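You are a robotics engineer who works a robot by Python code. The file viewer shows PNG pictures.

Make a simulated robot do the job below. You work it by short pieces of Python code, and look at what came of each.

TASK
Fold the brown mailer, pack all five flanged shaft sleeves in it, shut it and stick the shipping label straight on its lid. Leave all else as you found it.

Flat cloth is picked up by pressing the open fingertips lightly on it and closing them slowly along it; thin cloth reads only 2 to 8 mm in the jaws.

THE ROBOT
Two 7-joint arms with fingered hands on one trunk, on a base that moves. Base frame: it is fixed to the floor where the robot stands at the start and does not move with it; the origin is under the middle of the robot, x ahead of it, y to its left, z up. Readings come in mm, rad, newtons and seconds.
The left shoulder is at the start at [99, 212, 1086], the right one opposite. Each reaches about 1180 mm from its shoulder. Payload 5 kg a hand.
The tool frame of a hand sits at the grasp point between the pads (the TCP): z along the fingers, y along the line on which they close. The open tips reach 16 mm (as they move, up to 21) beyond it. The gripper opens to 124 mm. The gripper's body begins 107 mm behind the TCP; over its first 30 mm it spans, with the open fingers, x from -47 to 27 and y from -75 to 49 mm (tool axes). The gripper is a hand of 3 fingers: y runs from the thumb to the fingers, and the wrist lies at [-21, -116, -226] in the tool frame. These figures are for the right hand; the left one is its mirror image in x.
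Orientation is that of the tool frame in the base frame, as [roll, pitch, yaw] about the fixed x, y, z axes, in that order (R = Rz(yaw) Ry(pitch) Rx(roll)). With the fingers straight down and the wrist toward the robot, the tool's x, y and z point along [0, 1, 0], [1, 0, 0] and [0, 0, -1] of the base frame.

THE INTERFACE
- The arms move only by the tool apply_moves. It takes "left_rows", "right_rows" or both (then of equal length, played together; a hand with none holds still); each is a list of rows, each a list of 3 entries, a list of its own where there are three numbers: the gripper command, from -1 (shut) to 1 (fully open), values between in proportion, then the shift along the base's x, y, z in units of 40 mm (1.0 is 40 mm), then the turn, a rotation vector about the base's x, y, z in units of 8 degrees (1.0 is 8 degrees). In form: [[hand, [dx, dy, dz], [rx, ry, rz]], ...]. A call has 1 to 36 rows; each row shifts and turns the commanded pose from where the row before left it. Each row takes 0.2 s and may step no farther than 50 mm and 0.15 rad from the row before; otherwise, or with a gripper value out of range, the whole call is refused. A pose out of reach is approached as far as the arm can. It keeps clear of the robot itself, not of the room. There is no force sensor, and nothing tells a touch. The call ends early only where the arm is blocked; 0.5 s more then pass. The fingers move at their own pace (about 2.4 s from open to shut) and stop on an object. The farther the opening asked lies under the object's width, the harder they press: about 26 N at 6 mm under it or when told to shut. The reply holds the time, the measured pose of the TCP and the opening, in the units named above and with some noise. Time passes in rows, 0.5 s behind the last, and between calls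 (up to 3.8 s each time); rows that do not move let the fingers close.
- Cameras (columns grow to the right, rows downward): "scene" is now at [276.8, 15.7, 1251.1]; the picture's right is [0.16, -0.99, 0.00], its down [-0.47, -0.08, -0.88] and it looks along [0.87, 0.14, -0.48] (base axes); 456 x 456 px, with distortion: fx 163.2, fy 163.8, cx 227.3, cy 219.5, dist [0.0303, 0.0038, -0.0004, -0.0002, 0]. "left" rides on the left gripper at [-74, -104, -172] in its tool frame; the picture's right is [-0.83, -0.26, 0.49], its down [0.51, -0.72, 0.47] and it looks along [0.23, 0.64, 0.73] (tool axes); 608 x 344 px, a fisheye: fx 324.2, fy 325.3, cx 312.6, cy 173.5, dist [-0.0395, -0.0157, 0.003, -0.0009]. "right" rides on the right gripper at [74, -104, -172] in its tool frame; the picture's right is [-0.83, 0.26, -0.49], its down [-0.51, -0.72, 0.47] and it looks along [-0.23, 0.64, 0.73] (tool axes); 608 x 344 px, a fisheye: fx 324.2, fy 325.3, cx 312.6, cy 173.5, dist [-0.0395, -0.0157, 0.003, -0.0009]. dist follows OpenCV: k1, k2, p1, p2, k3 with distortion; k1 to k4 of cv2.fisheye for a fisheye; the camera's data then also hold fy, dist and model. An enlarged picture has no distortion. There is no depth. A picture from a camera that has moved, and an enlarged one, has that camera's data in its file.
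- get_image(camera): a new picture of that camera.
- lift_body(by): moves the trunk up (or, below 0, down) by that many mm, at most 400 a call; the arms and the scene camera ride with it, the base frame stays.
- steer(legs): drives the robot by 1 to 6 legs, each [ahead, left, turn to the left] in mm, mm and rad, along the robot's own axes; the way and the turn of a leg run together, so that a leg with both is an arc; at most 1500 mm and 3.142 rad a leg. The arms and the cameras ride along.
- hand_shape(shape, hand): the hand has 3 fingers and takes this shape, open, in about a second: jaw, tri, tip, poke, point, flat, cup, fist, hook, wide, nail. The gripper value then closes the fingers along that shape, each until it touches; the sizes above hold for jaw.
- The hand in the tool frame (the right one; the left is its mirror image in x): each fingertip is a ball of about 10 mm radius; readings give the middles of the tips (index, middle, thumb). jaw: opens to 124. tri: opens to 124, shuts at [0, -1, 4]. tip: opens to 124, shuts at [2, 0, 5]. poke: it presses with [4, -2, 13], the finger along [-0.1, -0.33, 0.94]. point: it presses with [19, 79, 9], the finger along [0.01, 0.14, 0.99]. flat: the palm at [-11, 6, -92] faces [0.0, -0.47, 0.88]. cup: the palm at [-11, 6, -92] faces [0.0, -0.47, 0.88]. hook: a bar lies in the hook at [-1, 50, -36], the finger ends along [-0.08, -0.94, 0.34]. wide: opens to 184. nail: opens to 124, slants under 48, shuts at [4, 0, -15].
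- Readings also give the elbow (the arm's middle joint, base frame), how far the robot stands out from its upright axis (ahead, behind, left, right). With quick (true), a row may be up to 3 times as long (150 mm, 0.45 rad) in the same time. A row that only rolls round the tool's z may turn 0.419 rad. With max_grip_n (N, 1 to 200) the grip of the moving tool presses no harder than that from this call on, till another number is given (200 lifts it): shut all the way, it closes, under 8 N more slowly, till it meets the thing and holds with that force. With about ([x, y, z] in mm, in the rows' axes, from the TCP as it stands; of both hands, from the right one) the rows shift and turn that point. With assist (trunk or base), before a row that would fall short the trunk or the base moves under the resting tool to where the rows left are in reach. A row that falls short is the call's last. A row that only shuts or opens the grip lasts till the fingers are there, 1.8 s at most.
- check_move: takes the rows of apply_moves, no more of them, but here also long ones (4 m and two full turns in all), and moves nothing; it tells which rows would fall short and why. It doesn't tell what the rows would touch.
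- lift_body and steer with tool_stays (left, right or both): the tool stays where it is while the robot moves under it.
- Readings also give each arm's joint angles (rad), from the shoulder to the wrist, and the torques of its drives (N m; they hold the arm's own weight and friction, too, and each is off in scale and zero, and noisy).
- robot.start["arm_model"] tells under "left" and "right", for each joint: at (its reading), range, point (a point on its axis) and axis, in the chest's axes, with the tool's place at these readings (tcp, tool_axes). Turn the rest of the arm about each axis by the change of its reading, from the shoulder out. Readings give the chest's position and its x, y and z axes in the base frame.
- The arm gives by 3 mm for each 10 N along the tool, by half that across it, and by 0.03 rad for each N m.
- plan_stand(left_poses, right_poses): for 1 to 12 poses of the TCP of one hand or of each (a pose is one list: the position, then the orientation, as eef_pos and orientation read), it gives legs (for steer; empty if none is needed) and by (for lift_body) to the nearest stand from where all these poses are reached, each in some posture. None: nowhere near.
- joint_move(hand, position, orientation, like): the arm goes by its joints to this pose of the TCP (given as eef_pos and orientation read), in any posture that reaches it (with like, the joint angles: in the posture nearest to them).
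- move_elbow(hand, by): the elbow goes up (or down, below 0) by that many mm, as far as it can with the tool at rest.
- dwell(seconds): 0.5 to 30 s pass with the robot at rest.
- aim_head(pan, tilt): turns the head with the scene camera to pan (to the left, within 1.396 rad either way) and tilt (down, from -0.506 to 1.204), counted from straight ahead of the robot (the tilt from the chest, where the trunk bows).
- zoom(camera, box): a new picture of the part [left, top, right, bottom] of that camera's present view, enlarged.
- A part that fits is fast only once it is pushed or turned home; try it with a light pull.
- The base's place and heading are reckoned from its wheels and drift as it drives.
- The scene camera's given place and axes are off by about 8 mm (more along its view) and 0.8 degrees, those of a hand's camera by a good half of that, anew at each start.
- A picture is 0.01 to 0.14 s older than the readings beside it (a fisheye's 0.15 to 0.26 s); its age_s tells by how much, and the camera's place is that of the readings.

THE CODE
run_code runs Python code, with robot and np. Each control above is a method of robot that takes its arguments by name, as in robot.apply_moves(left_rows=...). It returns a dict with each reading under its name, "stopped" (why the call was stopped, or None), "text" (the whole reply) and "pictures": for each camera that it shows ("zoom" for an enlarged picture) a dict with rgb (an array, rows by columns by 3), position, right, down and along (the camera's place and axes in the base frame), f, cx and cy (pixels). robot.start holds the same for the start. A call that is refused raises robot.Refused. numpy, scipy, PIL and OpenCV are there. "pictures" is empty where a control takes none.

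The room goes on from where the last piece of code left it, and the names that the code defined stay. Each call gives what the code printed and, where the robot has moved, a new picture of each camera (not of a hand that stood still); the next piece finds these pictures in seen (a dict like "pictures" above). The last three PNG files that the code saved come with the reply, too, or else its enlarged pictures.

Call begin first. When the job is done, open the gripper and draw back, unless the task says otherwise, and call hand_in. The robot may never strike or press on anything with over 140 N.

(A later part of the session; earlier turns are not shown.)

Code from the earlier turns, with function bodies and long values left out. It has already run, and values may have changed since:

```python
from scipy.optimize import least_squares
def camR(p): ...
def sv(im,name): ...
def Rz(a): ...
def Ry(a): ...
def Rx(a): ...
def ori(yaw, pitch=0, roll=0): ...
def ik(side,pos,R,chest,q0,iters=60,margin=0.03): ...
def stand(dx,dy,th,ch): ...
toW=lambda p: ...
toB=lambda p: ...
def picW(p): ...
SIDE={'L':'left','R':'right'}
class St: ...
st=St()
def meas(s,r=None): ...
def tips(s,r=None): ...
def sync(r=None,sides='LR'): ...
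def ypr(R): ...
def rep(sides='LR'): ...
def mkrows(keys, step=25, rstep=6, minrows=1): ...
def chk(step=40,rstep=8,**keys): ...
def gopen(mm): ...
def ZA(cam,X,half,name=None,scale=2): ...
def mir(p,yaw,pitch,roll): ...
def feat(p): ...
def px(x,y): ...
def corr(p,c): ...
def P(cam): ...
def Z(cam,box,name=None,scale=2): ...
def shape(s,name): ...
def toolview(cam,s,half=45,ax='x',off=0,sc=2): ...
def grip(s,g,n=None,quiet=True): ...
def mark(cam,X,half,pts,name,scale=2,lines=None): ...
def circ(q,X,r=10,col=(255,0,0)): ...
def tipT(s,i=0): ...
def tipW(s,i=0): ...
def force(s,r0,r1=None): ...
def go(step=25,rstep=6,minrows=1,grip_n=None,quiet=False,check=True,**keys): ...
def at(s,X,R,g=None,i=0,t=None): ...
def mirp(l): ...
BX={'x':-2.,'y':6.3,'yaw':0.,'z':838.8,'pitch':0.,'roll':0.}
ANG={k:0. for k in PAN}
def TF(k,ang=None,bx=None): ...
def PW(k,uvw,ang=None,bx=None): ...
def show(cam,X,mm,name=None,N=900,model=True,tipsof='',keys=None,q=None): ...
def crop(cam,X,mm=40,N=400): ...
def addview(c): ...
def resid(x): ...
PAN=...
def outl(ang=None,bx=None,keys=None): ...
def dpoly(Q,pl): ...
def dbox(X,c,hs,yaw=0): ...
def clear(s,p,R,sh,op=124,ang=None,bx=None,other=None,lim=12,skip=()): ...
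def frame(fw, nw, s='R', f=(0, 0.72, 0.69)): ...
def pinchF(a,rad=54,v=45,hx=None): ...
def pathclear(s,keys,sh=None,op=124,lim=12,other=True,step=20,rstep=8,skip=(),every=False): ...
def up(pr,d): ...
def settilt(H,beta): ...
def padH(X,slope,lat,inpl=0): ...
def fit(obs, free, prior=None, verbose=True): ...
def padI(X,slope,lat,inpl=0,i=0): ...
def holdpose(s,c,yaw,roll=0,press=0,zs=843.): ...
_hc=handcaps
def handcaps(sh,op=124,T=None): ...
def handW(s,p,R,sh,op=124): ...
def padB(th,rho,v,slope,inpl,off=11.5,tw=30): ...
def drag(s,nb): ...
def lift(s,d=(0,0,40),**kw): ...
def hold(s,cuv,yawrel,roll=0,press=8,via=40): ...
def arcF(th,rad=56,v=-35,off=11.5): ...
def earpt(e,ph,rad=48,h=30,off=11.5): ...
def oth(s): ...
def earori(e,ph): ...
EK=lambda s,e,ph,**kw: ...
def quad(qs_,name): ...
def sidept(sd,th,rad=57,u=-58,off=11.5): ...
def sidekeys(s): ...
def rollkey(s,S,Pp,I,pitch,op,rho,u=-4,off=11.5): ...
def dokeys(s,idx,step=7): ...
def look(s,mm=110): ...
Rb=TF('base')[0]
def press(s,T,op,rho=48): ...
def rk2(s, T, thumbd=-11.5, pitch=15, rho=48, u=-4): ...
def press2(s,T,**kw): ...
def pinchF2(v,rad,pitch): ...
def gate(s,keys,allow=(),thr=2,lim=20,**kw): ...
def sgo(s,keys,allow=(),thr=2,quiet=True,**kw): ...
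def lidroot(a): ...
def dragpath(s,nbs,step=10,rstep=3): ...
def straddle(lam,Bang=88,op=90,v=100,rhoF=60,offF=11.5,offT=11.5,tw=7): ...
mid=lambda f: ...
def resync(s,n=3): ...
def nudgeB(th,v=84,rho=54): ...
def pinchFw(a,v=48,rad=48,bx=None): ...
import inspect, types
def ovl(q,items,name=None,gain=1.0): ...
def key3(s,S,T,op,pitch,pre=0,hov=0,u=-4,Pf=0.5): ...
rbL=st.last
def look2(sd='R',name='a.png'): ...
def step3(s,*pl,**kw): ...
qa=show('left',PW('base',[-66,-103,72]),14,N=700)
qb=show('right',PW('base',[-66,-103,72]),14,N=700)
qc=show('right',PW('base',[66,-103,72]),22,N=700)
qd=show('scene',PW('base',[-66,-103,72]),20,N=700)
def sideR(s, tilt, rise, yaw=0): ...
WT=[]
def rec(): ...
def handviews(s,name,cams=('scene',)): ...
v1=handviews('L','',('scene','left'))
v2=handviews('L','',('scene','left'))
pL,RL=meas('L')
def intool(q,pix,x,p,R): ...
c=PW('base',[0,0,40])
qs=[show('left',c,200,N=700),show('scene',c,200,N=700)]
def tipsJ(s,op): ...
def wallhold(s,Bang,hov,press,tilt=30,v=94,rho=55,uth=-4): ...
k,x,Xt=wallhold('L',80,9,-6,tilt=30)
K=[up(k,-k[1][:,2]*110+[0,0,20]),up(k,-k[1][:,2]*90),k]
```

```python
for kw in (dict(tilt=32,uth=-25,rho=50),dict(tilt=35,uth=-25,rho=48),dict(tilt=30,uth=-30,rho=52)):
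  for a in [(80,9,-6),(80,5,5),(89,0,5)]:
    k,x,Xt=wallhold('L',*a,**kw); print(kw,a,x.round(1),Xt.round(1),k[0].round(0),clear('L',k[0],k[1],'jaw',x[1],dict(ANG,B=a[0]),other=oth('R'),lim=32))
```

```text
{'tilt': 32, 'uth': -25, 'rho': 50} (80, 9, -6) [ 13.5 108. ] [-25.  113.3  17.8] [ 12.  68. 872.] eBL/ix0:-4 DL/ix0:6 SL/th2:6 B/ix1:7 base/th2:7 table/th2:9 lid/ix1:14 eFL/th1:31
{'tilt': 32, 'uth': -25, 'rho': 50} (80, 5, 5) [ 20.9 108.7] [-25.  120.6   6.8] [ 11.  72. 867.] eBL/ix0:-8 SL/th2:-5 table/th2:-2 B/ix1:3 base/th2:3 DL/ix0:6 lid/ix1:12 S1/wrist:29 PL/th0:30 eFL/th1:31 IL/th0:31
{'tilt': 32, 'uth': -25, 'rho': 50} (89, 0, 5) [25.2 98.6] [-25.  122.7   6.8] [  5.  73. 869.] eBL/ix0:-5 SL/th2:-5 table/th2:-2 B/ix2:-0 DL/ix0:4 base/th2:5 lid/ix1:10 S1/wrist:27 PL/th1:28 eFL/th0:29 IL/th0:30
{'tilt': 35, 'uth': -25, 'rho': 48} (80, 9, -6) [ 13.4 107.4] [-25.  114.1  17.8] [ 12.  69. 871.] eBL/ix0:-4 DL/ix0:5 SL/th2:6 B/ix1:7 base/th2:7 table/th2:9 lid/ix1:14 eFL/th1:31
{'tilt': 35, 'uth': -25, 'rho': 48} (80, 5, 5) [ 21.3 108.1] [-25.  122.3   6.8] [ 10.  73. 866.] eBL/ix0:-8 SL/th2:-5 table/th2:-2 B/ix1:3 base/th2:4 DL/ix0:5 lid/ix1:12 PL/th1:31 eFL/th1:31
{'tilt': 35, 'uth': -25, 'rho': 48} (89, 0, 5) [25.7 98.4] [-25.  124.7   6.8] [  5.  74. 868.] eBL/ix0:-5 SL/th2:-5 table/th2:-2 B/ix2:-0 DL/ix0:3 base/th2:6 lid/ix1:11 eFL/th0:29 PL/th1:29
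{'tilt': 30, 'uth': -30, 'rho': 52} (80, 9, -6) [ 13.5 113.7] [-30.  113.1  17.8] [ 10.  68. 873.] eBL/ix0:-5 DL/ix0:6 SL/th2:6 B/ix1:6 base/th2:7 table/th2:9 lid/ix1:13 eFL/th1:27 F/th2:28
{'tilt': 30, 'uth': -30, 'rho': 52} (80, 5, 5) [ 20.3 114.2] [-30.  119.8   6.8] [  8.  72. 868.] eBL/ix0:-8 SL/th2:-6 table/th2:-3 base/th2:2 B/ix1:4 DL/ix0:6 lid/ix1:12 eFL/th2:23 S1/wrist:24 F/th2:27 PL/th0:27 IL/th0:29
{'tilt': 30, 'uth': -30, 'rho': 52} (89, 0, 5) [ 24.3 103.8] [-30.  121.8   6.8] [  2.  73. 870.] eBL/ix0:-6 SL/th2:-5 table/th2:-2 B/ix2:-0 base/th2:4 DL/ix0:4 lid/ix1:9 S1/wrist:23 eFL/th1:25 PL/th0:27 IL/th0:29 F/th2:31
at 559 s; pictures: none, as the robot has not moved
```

```python
def wallhold(s,Bang,hov,press,tilt=30,v=94,rho=55,uth=-4,yaw=0):
    sg=1 if s=='L' else -1; Rb,tb=TF('base')
    Xi=PW('B',(69.1+rho,sg*v,-11.5-hov),dict(ANG,B=Bang))
    def f(x):
        R=sideR(s,tilt,x[0],BX['yaw']+yaw); ti,tm,tt=tipsJ(s,x[1]); Xt=(Xi+R@(tt-ti)-tb)@Rb
        return [Xt[0]-uth,Xt[2]-(11.8-press)]
    x=least_squares(f,[20,80]).x; R=sideR(s,tilt,x[0],BX['yaw']+yaw); ti,tm,tt=tipsJ(s,x[1])
    return (Xi-R@ti,R,gopen(x[1])),x,(Xi+R@(tt-ti)-tb)@Rb
for kw in (dict(tilt=35,uth=-10,rho=48,yaw=-3),dict(tilt=37,uth=-5,rho=47,yaw=-3),dict(tilt=37,uth=5,rho=47,yaw=0)):
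  for a in [(80,9,-6),(80,5,5),(89,0,5)]:
    k,x,Xt=wallhold('L',*a,**kw); print(kw,a,x.round(1),Xt.round(1),k[0].round(0),clear('L',k[0],k[1],'jaw',x[1],dict(ANG,B=a[0]),other=oth('R'),lim=32))
WH=dict(tilt=37,uth=-5,rho=47,yaw=-3)
k,x,Xt=wallhold('L',80,9,-6,**WH)
K=[up(k,-k[1][:,2]*110+[0,0,20]),up(k,-k[1][:,2]*90),k]
sgo('L',K,step=15); rep('L')
c=PW('base',[40,90,40]); qs=[show('left',c,100,N=700,tipsof='L'),show('scene',c,130,N=700,tipsof='L')]; quad(qs,'a.png')
```

```text
{'tilt': 35, 'uth': -10, 'rho': 48, 'yaw': -3} (80, 9, -6) [15.  93.8] [-10.  119.8  17.8] [ 20.  71. 871.] eBL/ix0:3 DL/ix0:6 SL/th2:6 B/ix2:9 table/th2:9 base/th2:10 lid/ix1:16
{'tilt': 35, 'uth': -10, 'rho': 48, 'yaw': -3} (80, 5, 5) [23.7 95.6] [-10.  127.8   6.8] [ 18.  75. 866.] SL/th2:-5 table/th2:-2 eBL/ix0:-1 DL/ix0:5 B/ix2:5 base/th2:9 lid/ix1:13 PL/th1:26 S1/wrist:31 IL/th1:31
{'tilt': 35, 'uth': -10, 'rho': 48, 'yaw': -3} (89, 0, 5) [28.7 86.3] [-10.  129.5   6.8] [ 12.  76. 868.] SL/th2:-5 table/th2:-2 B/ix2:-0 eBL/ix0:1 DL/ix0:4 base/th2:11 lid/ix1:11 PL/th1:25 S1/wrist:26 IL/th1:29
{'tilt': 37, 'uth': -5, 'rho': 47, 'yaw': -3} (80, 9, -6) [15.9 88.7] [ -5.  120.2  17.8] [ 22.  72. 871.] eBL/ix0:5 DL/ix0:5 SL/th2:6 B/ix2:9 table/th2:9 base/th2:10 lid/ix1:16
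{'tilt': 37, 'uth': -5, 'rho': 47, 'yaw': -3} (80, 5, 5) [25.3 90.8] [ -5.  128.8   6.8] [ 21.  76. 866.] SL/th2:-5 table/th2:-2 eBL/ix0:0 DL/ix0:4 B/ix2:5 base/th2:10 lid/ix1:13 PL/th1:27 IL/th1:31
{'tilt': 37, 'uth': -5, 'rho': 47, 'yaw': -3} (89, 0, 5) [30.7 82. ] [ -5.  130.7   6.8] [ 15.  77. 868.] SL/th2:-5 table/th2:-2 B/ix2:-0 eBL/ix0:3 DL/ix0:4 lid/ix1:12 base/th2:12 PL/th1:25 IL/th1:29 S1/wrist:32
{'tilt': 37, 'uth': 5, 'rho': 47, 'yaw': 0} (80, 9, -6) [17.7 77.8] [  5.  114.8  17.8] [ 27.  69. 871.] DL/ix0:5 SL/th2:6 eBL/ix0:7 base/th2:7 B/ix2:9 table/th2:9 lid/ix1:17
{'tilt': 37, 'uth': 5, 'rho': 47, 'yaw': 0} (80, 5, 5) [28.1 80.2] [  5.  123.6   6.8] [ 26.  73. 866.] SL/th2:-5 table/th2:-2 eBL/ix0:2 DL/ix0:3 B/ix2:5 base/th2:5 lid/ix1:13 PL/th1:29
{'tilt': 37, 'uth': 5, 'rho': 47, 'yaw': 0} (89, 0, 5) [34.2 71.8] [  5.  126.1   6.8] [ 20.  74. 868.] SL/th2:-5 table/th2:-2 B/ix2:0 DL/ix0:3 eBL/ix1:4 base/th2:7 lid/ix1:11 PL/th1:27 S1/wrist:28 IL/th0:30
L 26 close: eBL/ix0:5@25 DL/ix0:6@23 SL/th2:6@25 B/ix2:9@23 table/th2:9@25 base/th2:10@25 lid/ix2:16@23
L jaw p [ 24.6  71.9 872.5] ypr [-25.1  16.6 -51.1] err [2.4 0.3 1.6] rerr [-0.  -0.2 -0.1] open 88.6 elb [-368.3  585.6 1099.9]
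   q [1.62, 0.95, -1.55, 1.77, 1.92, -0.14, 0.29] tau [38.3, 7.42, 16.89, 6.1, 0.09, 1.81, 0.15]
at 563 s; pictures: scene, left, a.png
```

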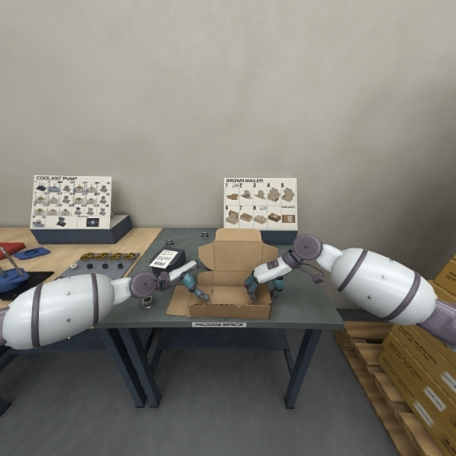

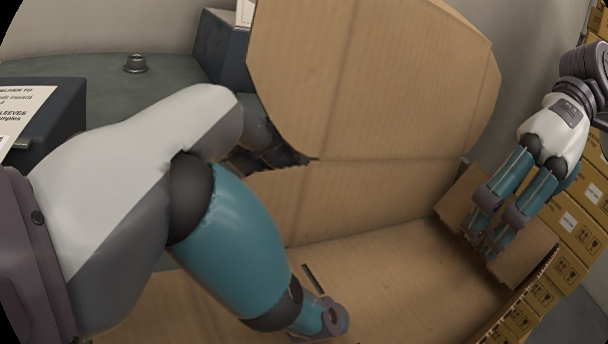

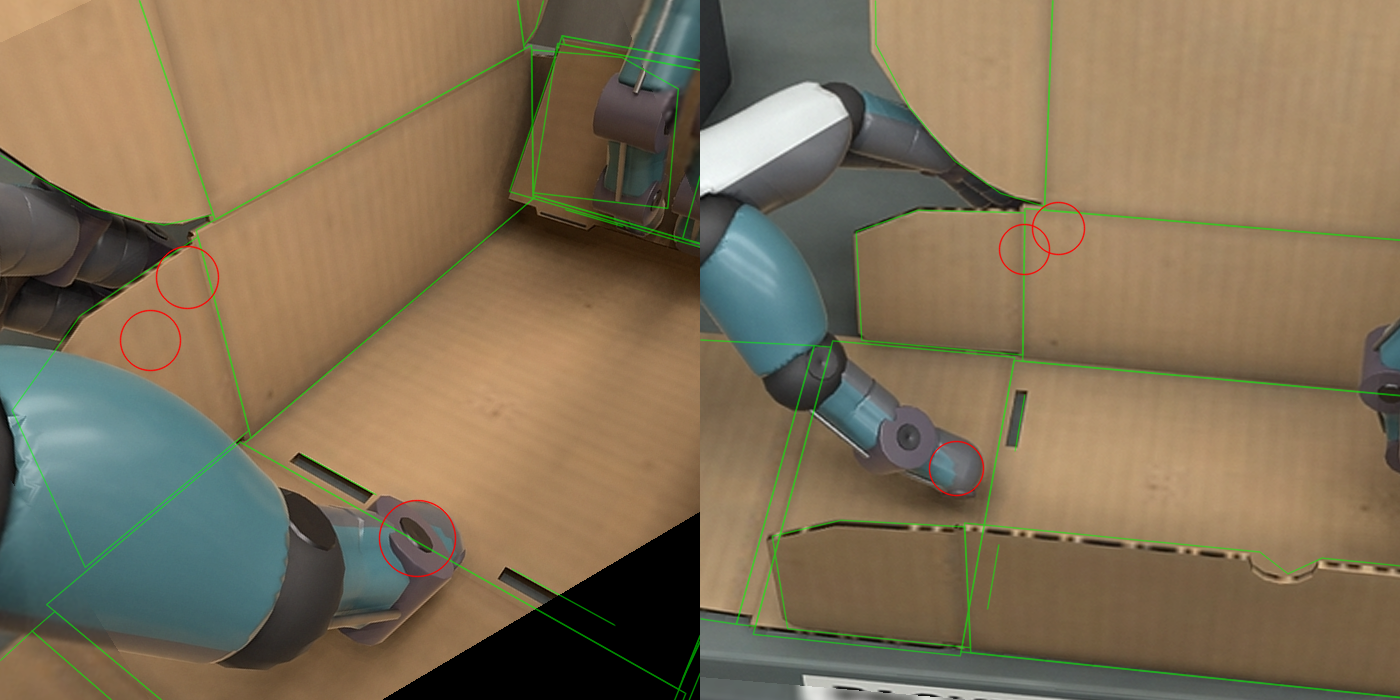

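```python
kE,x,Xt=wallhold('L',89,0,6,**WH); RE=kE[1]; XT=kE[0]+RE@tipsJ('L',x[1])[2]; opE=x[1]
def thkey(op,dz=0,dd=(0,0,0)): return (XT+[0,0,dz]+np.array(dd)-RE@tipsJ('L',op)[2],RE,gopen(op))
sgo('L',[thkey(96,12)],step=6,rstep=3,allow=('eBL',)); rbL=st.last
go(L=[thkey(96,0)],step=4,quiet=True); Rb,tb=TF('base'); print(force('L',rbL),((tips('L')-tb)@Rb).round(1))
go(L=[thkey(opE-1,0,(-1,0,0))],step=4,quiet=True); print(force('L',rbL),((tips('L')-tb)@Rb).round(1),st.last['left_opening'])
ANG['B']=88
qa=show('left',PW('base',[66,-95,65]),30,N=700); qc=show('right',PW('base',[66,-103,72]),22,N=700); qb=show('right',PW('base',[-66,-103,72]),22,N=700); qd=show('scene',PW('base',[0,0,40]),170,N=700,tipsof='LR')
quad([qa,qc,qb,qd],'a.png')
```

```text
L 4 close: DL/ix0:-12@3 B/ix2:1@3 eBL/ix1:2@3 lid/ix1:2@3 SL/th2:5@0 table/th2:8@0 base/th2:10@0
Traceback (most recent call last):
  File "code117", line 3, in <module>
    sgo('L',[thkey(96,12)],step=6,rstep=3,allow=('eBL',)); rbL=st.last
    ~~~^^^^^^^^^^^^^^^^^^^^^^^^^^^^^^^^^^^^^^^^^^^^^^^^^^
  File "code80", line 15, in sgo
    gate(s,keys,allow,thr); return go(**{s:keys},quiet=quiet,**kw)
    ~~~~^^^^^^^^^^^^^^^^^^
  File "code80", line 13, in gate
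    if bad: raise RuntimeError('path touches '+str(bad))
            ^^^^^^^^^^^^^^^^^^^^^^^^^^^^^^^^^^^^^^^^^^^^
RuntimeError: path touches ['DL', 'B']
at 563 s; pictures: none, as the robot has not moved
```

```python
WH=dict(tilt=35,uth=-5,rho=39,yaw=-3)
kE,x,Xt=wallhold('L',89,0,6,**WH); RE=kE[1]; XT=kE[0]+RE@tipsJ('L',x[1])[2]; opE=x[1]; print(x,Xt)
for op,dz,B in ((92,8,80),(92,4,80),(opE,4,89)):
    k=thkey(op,dz); print(clear('L',k[0],k[1],'jaw',op,dict(ANG,B=B),lim=32))
sgo('L',[thkey(92,8)],step=6,rstep=3,allow=('eBL','SL'),thr=0); rbL=st.last
go(L=[thkey(92,0)],step=4,quiet=True); Rb,tb=TF('base'); print(force('L',rbL),((tips('L')-tb)@Rb).round(1))
go(L=[thkey(opE-1,0,(-1,0,0))],step=4,quiet=True); print(force('L',rbL),((tips('L')-tb)@Rb).round(1),st.last['left_opening'])
ANG['B']=88
qa=show('left',PW('base',[66,-95,65]),30,N=700); qc=show('right',PW('base',[66,-103,72]),22,N=700); qb=show('right',PW('base',[-66,-103,72]),22,N=700); qd=show('scene',PW('base',[0,0,40]),170,N=700,tipsof='LR')
quad([qa,qc,qb,qd],'a.png')
```

```text
[24.2 76.8] [ -5.  123.6   5.8]
DL/ix0:-1 SL/th2:1 eBL/ix1:3 table/th2:4 B/ix1:5 base/th2:7 lid/ix1:9
SL/th2:-3 table/th2:0 eBL/ix0:1 DL/ix0:2 base/th2:5 B/ix1:5 lid/ix1:11 PL/th1:32
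SL/th2:-2 B/ix2:-0 table/th2:1 eBL/ix0:3 base/th2:7 DL/ix0:9 lid/ix1:15 PL/th1:30 S1/wrist:31
L 2 close: DL/ix0:-1@1 SL/th2:1@1 eBL/ix1:3@1 table/th2:4@1 B/ix2:5@1 base/th2:7@0 lid/ix1:9@1
Traceback (most recent call last):
  File "code118", line 5, in <module>
    sgo('L',[thkey(92,8)],step=6,rstep=3,allow=('eBL','SL'),thr=0); rbL=st.last
    ~~~^^^^^^^^^^^^^^^^^^^^^^^^^^^^^^^^^^^^^^^^^^^^^^^^^^^^^^^^^^^
  File "code80", line 15, in sgo
    gate(s,keys,allow,thr); return go(**{s:keys},quiet=quiet,**kw)
    ~~~~^^^^^^^^^^^^^^^^^^
  File "code80", line 13, in gate
    if bad: raise RuntimeError('path touches '+str(bad))
            ^^^^^^^^^^^^^^^^^^^^^^^^^^^^^^^^^^^^^^^^^^^^
RuntimeError: path touches ['DL']
at 563 s; pictures: none, as the robot has not moved
```

```python
rbL=st.last
sgo('L',[thkey(92,3)],step=4,rstep=3,allow=('eBL','SL','table'),thr=0)
go(L=[thkey(92,-1)],step=4,quiet=True); Rb,tb=TF('base'); print(force('L',rbL),((tips('L')-tb)@Rb).round(1))
go(L=[thkey(opE-1,-1,(-1,0,0))],step=4,quiet=True); print(force('L',rbL),((tips('L')-tb)@Rb).round(1),st.last['left_opening'])
ANG['B']=88
qa=show('left',PW('base',[66,-95,65]),30,N=700); qc=show('right',PW('base',[66,-103,72]),22,N=700); qb=show('right',PW('base',[-66,-103,72]),22,N=700); qd=show('scene',PW('base',[0,0,40]),170,N=700,tipsof='LR')
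quad([qa,qc,qb,qd],'a.png')
```

```text
L 2 close: SL/th2:-4@1 table/th2:-1@1 eBL/ix0:1@1 DL/ix0:3@1 base/th2:4@1 B/ix1:6@1 lid/ix1:12@1
[ -2.4   3.2 -10.9] [[ 97.5  91.2  47.8]
 [106.2 103.2  29.4]
 [ -4.4 122.4  14.3]]
[-6.7  4.5  1.7] [[ 66.7  98.6  34.2]
 [ 80.3 109.6  17.6]
 [ 15.1 117.5  14.2]] 48.3
at 567 s; pictures: scene, left, a.png
```

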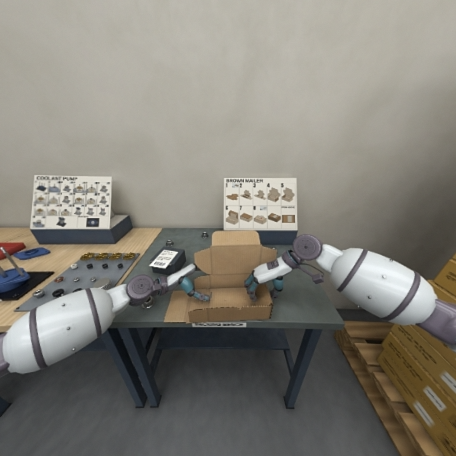

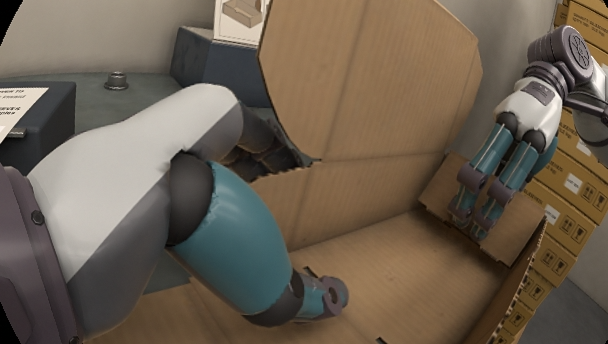

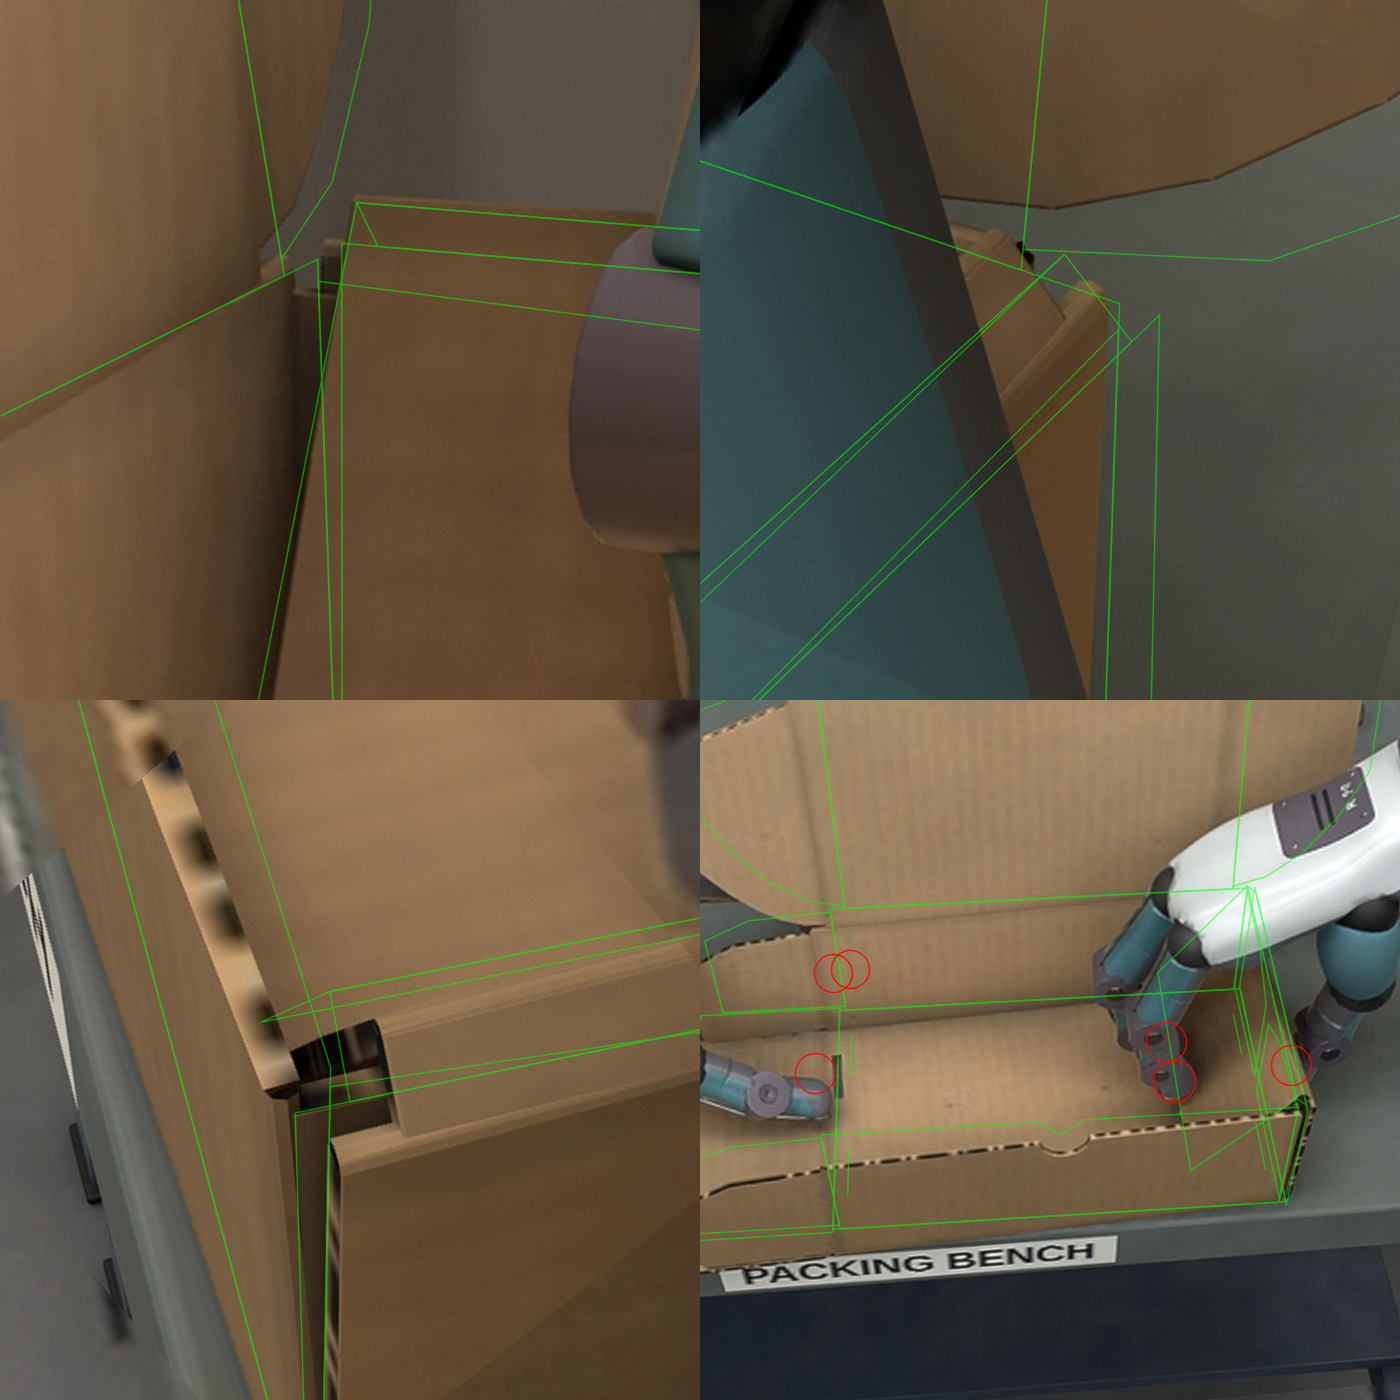

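```python
st.last=robot.dwell(seconds=.5); rep(); print(((tips('L')-tb)@Rb).round(1),force('L',rbL))
BX.update(yaw=4,x=-37,y=-39)
qs=[show('scene',PW('base',[0,0,40]),150,N=700,tipsof='LR'),show('left',PW('base',[20,-20,40]),150,N=700,tipsof='LR'),show('right',PW('base',[0,-90,40]),110,N=700,tipsof='LR'),show('scene',PW('base',[0,120,40]),110,N=700,tipsof='LR')]
quad(qs,'a.png')
```

```text
L jaw p [ 14.8  72.  867.3] ypr [-36.2  25.8 -50.8] err [ 1.7 -1.4  5.5] rerr [-0.3  0.6  0.2] open 81.4 elb [-403.7  577.6 1026.6]
   q [1.32, 0.92, -1.19, 1.74, 2.09, -0.28, -0.09] tau [28.11, 16.39, 9.25, 5.37, -1.29, -0.26, -0.98]
R jaw p [ -40.  -128.   878.4] ypr [86.8  3.9  0. ] err [-0.1  1.9 -0.1] rerr [-0.1  0.   0.1] open 40.9 elb [-360.3 -546.7 1044.2]
   q [1.42, 0.86, -0.99, 1.78, 1.68, -1.19, -0.8] tau [35.89, 13.1, 17.61, 6.17, 0.76, 0.59, -0.1]
[[ 81.8  92.9  41.6]
 [ 89.4 104.4  24.5]
 [-10.4 120.2  14.3]] [ -6.5   8.8 -11.5]
at 567 s; pictures: scene, left, a.png
```

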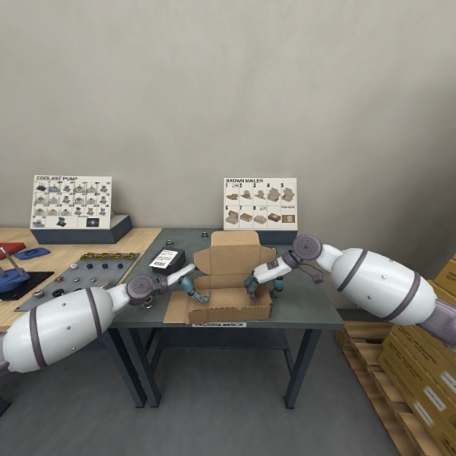

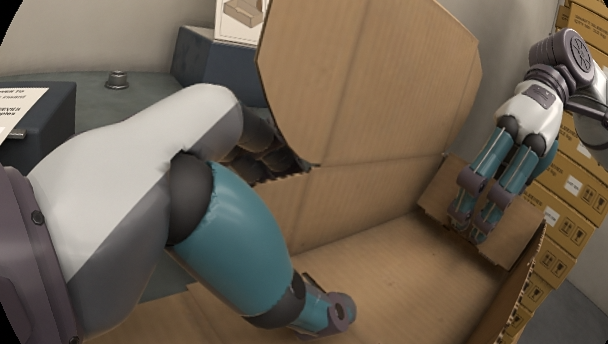

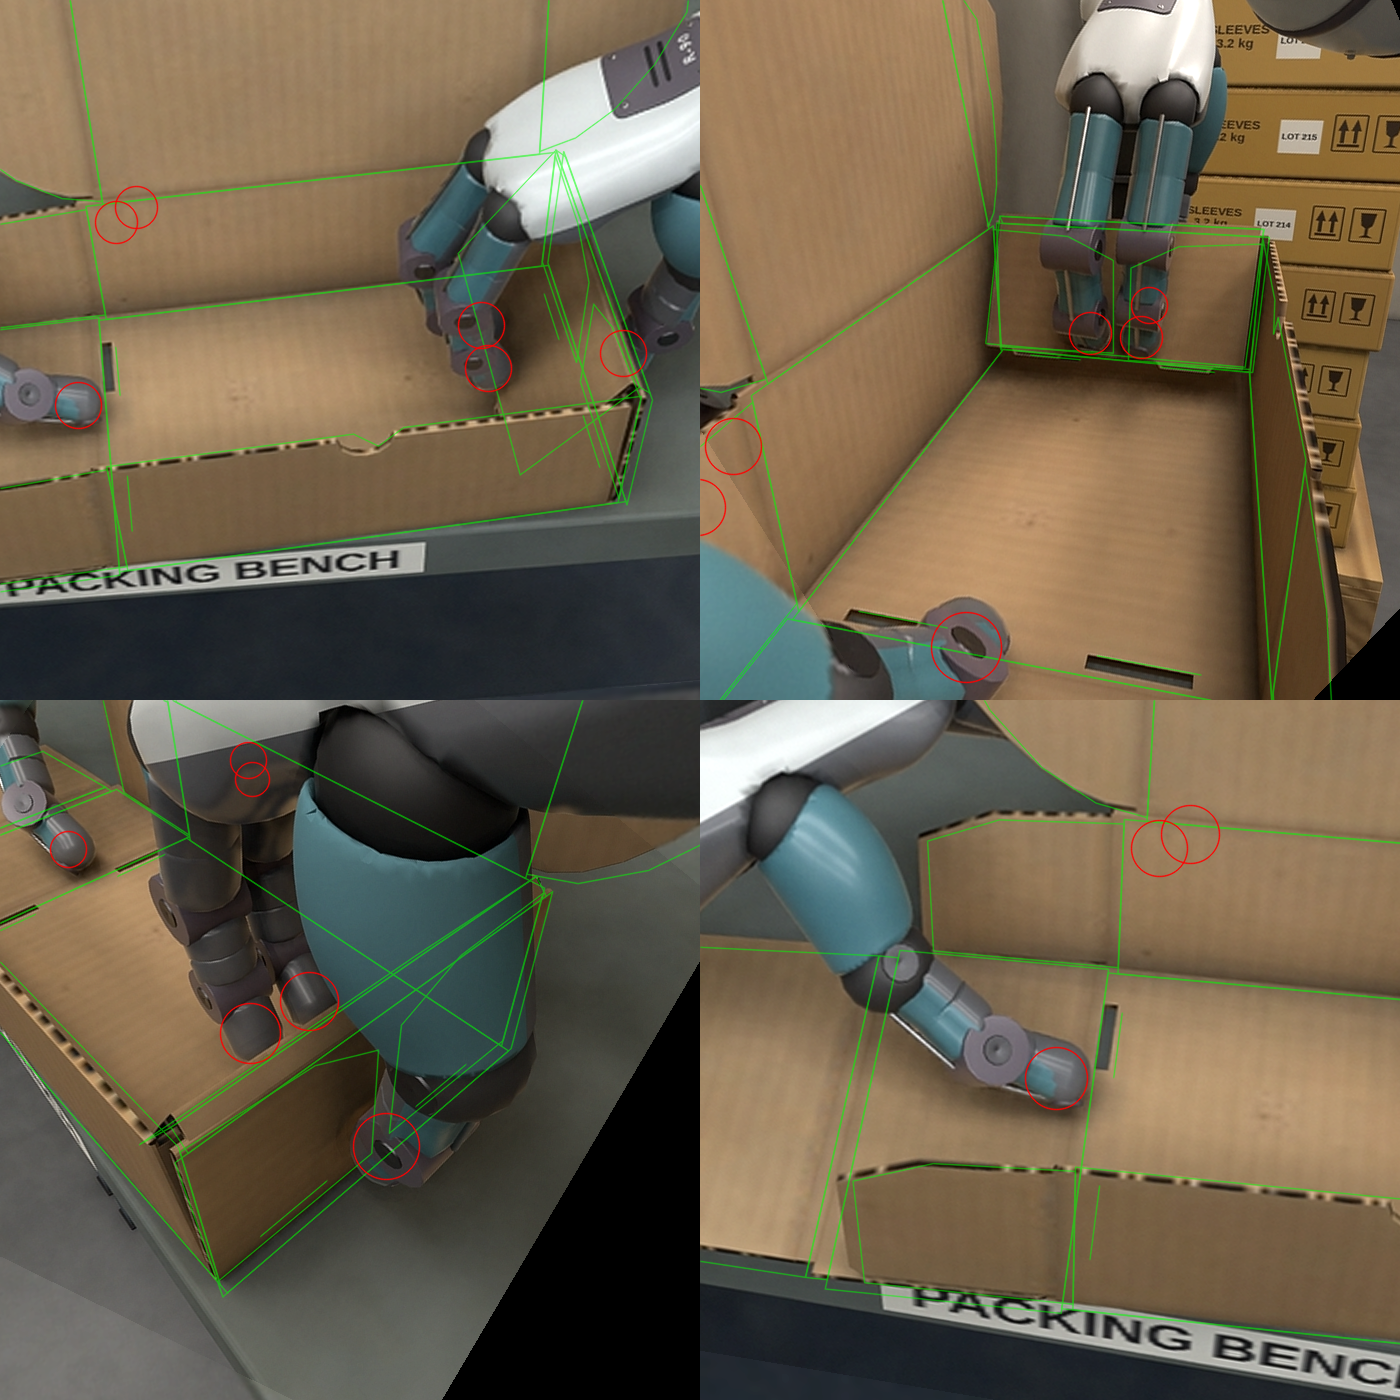

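```python
qa=show('left',PW('base',[66,-95,65]),25,N=700); qc=show('right',PW('base',[66,-103,72]),20,N=700); qb=show('right',PW('base',[-66,-103,40]),50,N=700); qd=show('scene',PW('base',[10,104,35]),70,N=700)
for q in (qa,qb,qc,qd): q['ov']=np.clip(q['ov']*1.35,0,255).astype('uint8')
quad([qa,qc,qb,qd],'a.png')
```

```text
at 567 s; pictures: a.png
```

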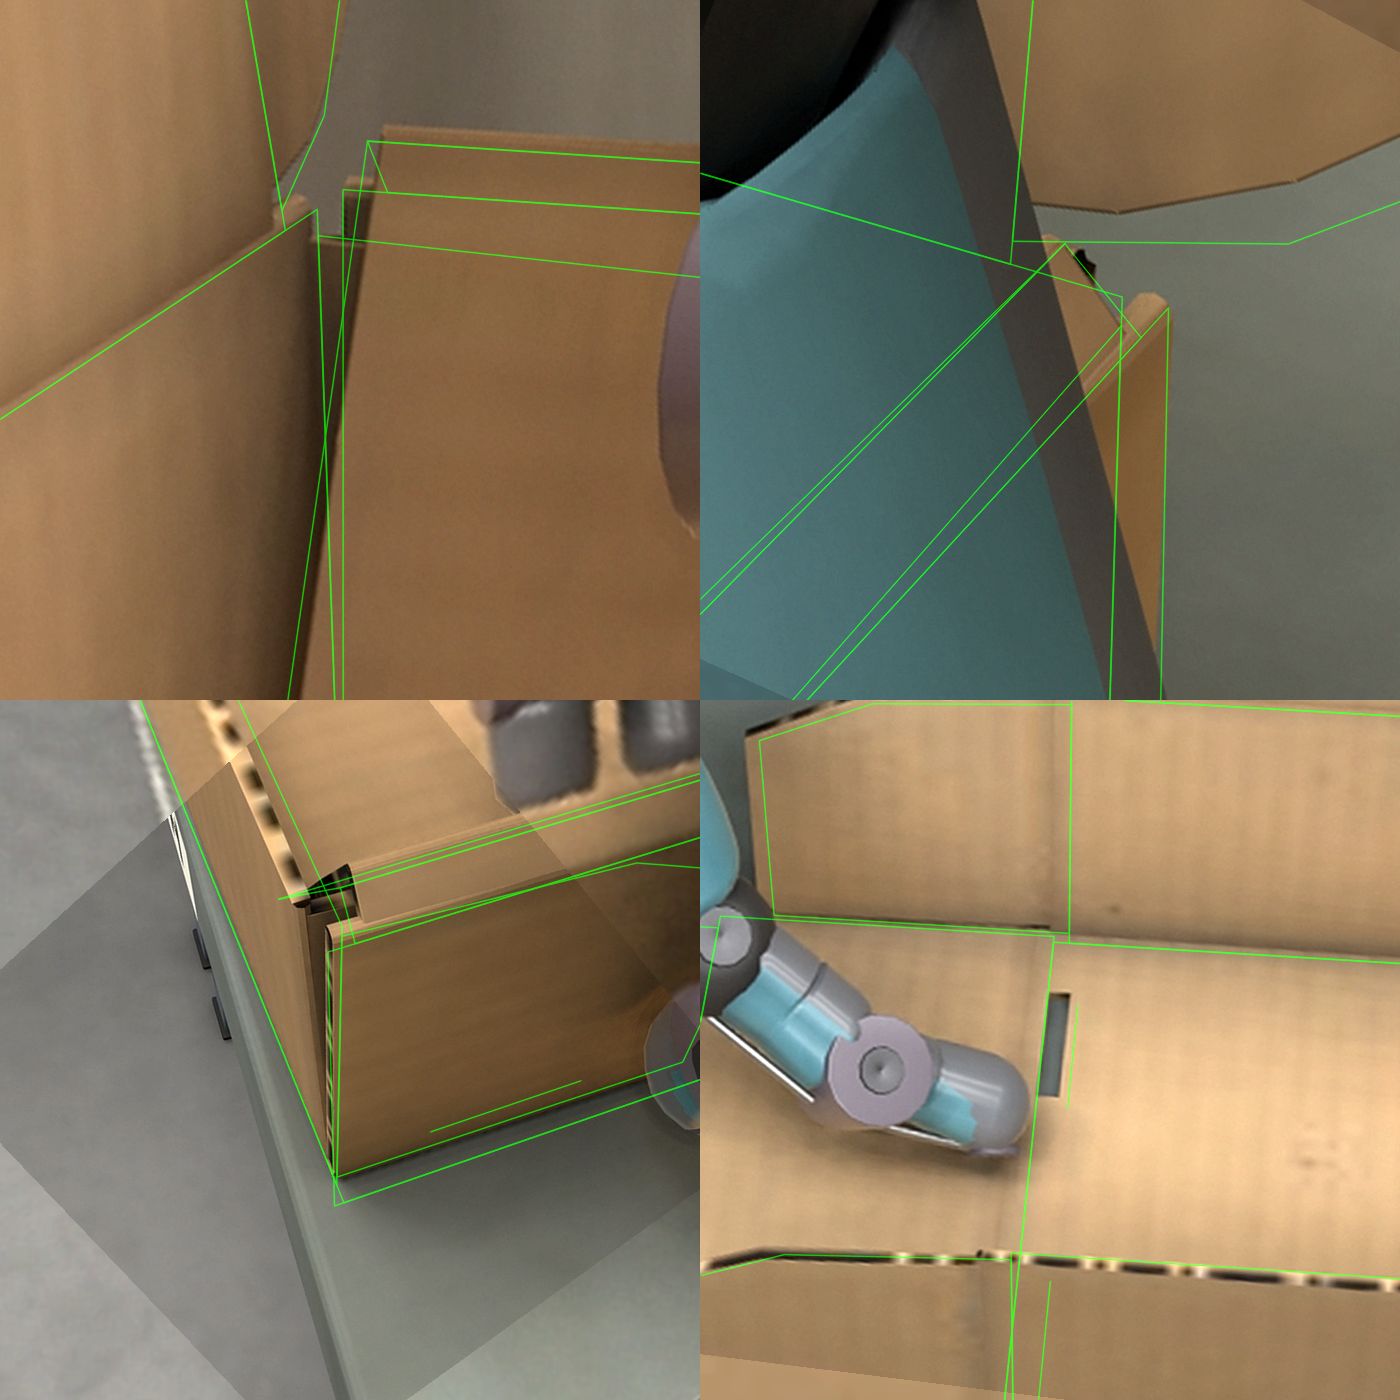

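```python
obs=[(qa,'B',(142.04,-104.69),(297,205)),(qa,'PR',(67.34,-188.74),(384,135)),(qa,'SR',(70.78,-181.855),(348,185)),
(qc,'B',(142.04,-104.69),(385,265)),(qc,'SR',(70.78,-181.855),(452,303)),(qc,'PR',(67.34,-188.74),(348,245)),
(qb,'F',(-142.04,-104.69),(303,203)),(qb,'SR',(-70.78,-181.855),(330,230)),(qb,'SR',(-70.78,-108.13),(333,478)),(qb,'PR',(-67.34,-188.74),(348,172)),
(qd,'base',(50.8,101.4,1.5),(361,294)),(qd,'base',(22.2,101.4,1.5),(348,397)),(qd,'F',(-142.04,104.69),(282,555))]
fit(obs,['x','y','yaw','F','B','SR','PR'])
Rb,tb=TF('base'); print('R',((tips('R')-tb)@Rb).round(1)); print('L',((tips('L')-tb)@Rb).round(1))
k,a,x=key3('R',90,141,41,4,2); print(k[0],st.cmd['R'][0],x)
```

```text
{'x': -35.8, 'y': -34.8, 'yaw': 3.4, 'F': 88.3, 'B': 87.6, 'SR': 88.0, 'PR': 42.4} res [1.1 1.7 1.  0.7 0.4 1.  0.1 1.1 1.3 1.3 0.2 0.4 0.2]
R [[ -15.8  -61.9   34.5]
 [   8.8  -63.8   33.9]
 [ -13.1 -122.9   30.2]]
L [[ 96.4  80.6  41.6]
 [104.9  91.4  24.5]
 [  6.7 115.1  14.3]]
[ -38.2 -121.8  882.5] [ -39.9 -130.   878.5] [58.  35.7]
at 567 s; pictures: none, as the robot has not moved
```

```python
rb=st.last
for pl in [(90,141,40,4,2.5),(90,148,34,4,2.5),(90,154,29,3,2.5),(90,160,24,3,2.5)]:
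    if step3('R',*pl)>12: break
def look3(sd='R',name='a.png'):
    sg=1 if sd=='L' else -1; o='left' if sd=='R' else 'right'; c=PW('base',[0,sg*90,40])
    qs=[show(o,c,90,N=700,tipsof=sd),show(SIDE[sd],PW('base',[-66,sg*103,60]),35,N=700),show('scene',c,100,N=700,tipsof=sd),show('scene',PW('base',[-66,sg*103,68]),22,N=700)]
    for q in qs: q['ov']=np.clip(q['ov']*1.25,0,255).astype('uint8')
    quad(qs,name); return qs
qs=look3()
```

```text
(90, 141, 40, 4, 2.5) F [ 0.2  2.2 -0.1] Fo [ 9.1 -1.8 -5.8] err [-1.7 -0.5 -0.2] op 39.4 tips [[-57.1, 39.1], [-57.1, 38.3], [-117.3, 34.7]]
(90, 148, 34, 4, 2.5) F [-0.7  9.9 -0.5] Fo [ 8.  -9.3 -7.7] err [ 0.2 -3.4 -2.4] op 30.2 tips [[-76.7, 34.9], [-72.9, 35.0], [-109.5, 33.3]]
(90, 154, 29, 3, 2.5) F [-0.2  2.6 -1.6] Fo [ 3.8 -7.9 -5.1] err [-0.8 -0.6 -1. ] op 24.5 tips [[-70.8, 30.7], [-71.1, 31.3], [-111.4, 30.8]]
(90, 160, 24, 3, 2.5) F [-0.1  3.6 -1.6] Fo [ 1.2 -7.4 -3.8] err [-0.2 -0.6 -1.2] op 23.0 tips [[-76.5, 28.7], [-75.2, 28.3], [-110.8, 28.9]]
at 572 s; pictures: scene, right, left, a.png
```

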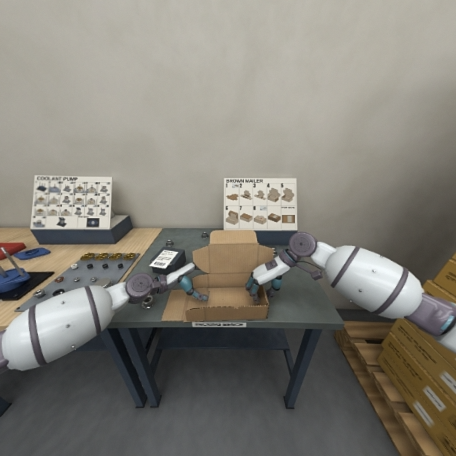

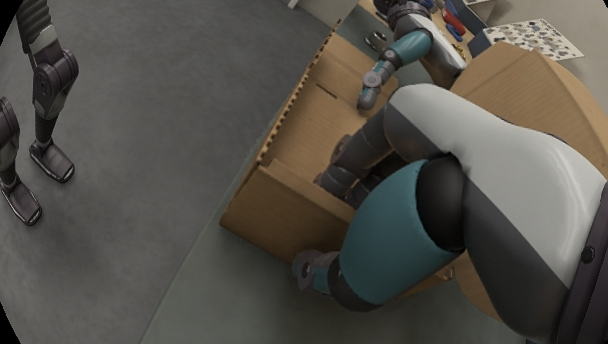

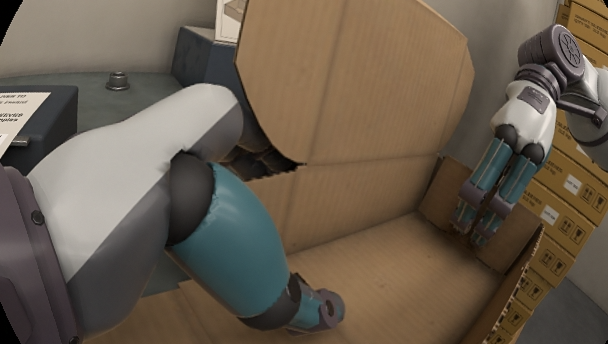

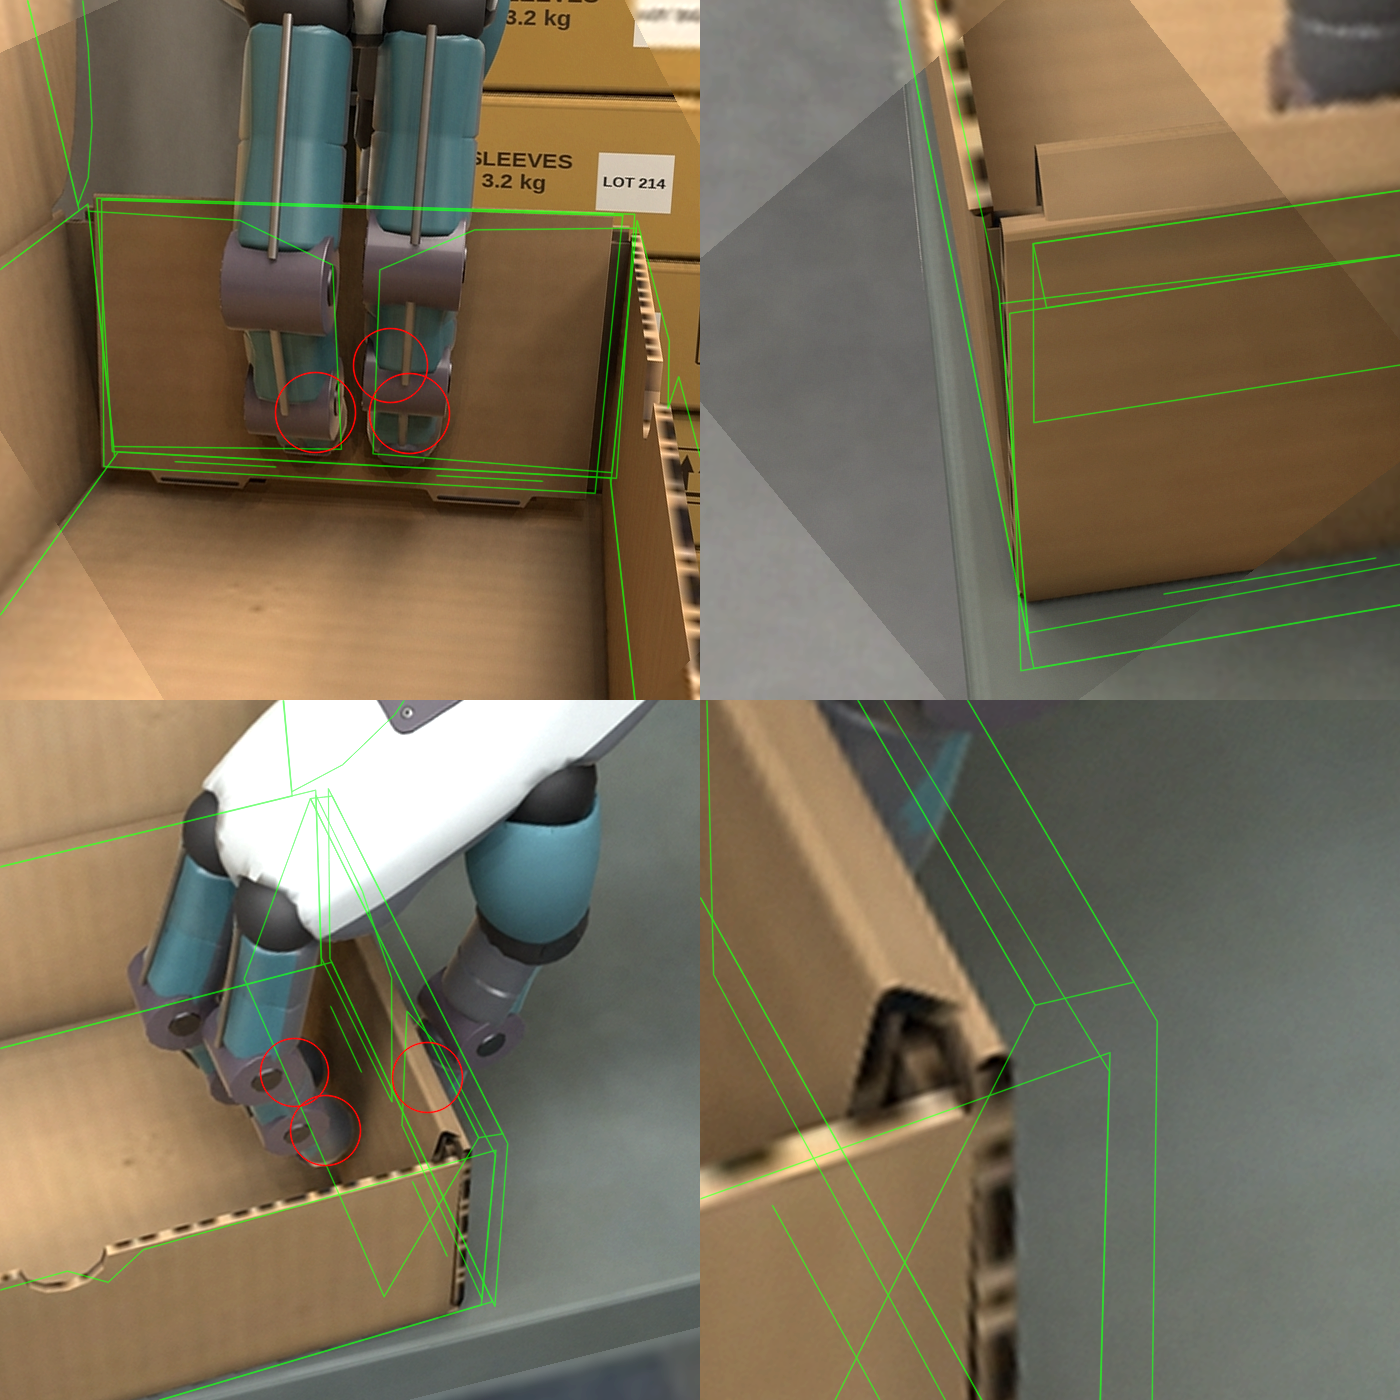

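```python
BX.update(yaw=1.0,y=-27.5,x=-33.5)
p,R=st.cmd['R']; R=ori(90+BX['yaw'],2)
go(R=[(p+[0,-2,0],R)],step=3,quiet=True)
grip('R',-1,n=25,quiet=False); st.last=robot.dwell(seconds=.5)
Rb,tb=TF('base'); print(st.last['right_opening'],((tips('R')-tb)@Rb).round(1),force('R',rb))
ANG.update(PR=80,IR=98)
qs=look3()
```

```text
14.3 [[7.9, 14.5, 1.5], [-16.5, 16.4, 2.4], [0.8, -8.4, 2.8]] None
13.5 [[ -13.3  -93.6   29.4]
 [  11.   -91.6   28.5]
 [  -6.1 -116.4   27.4]] [-0.2  8.4 -0.6]
at 576 s; pictures: scene, right, left, a.png
```

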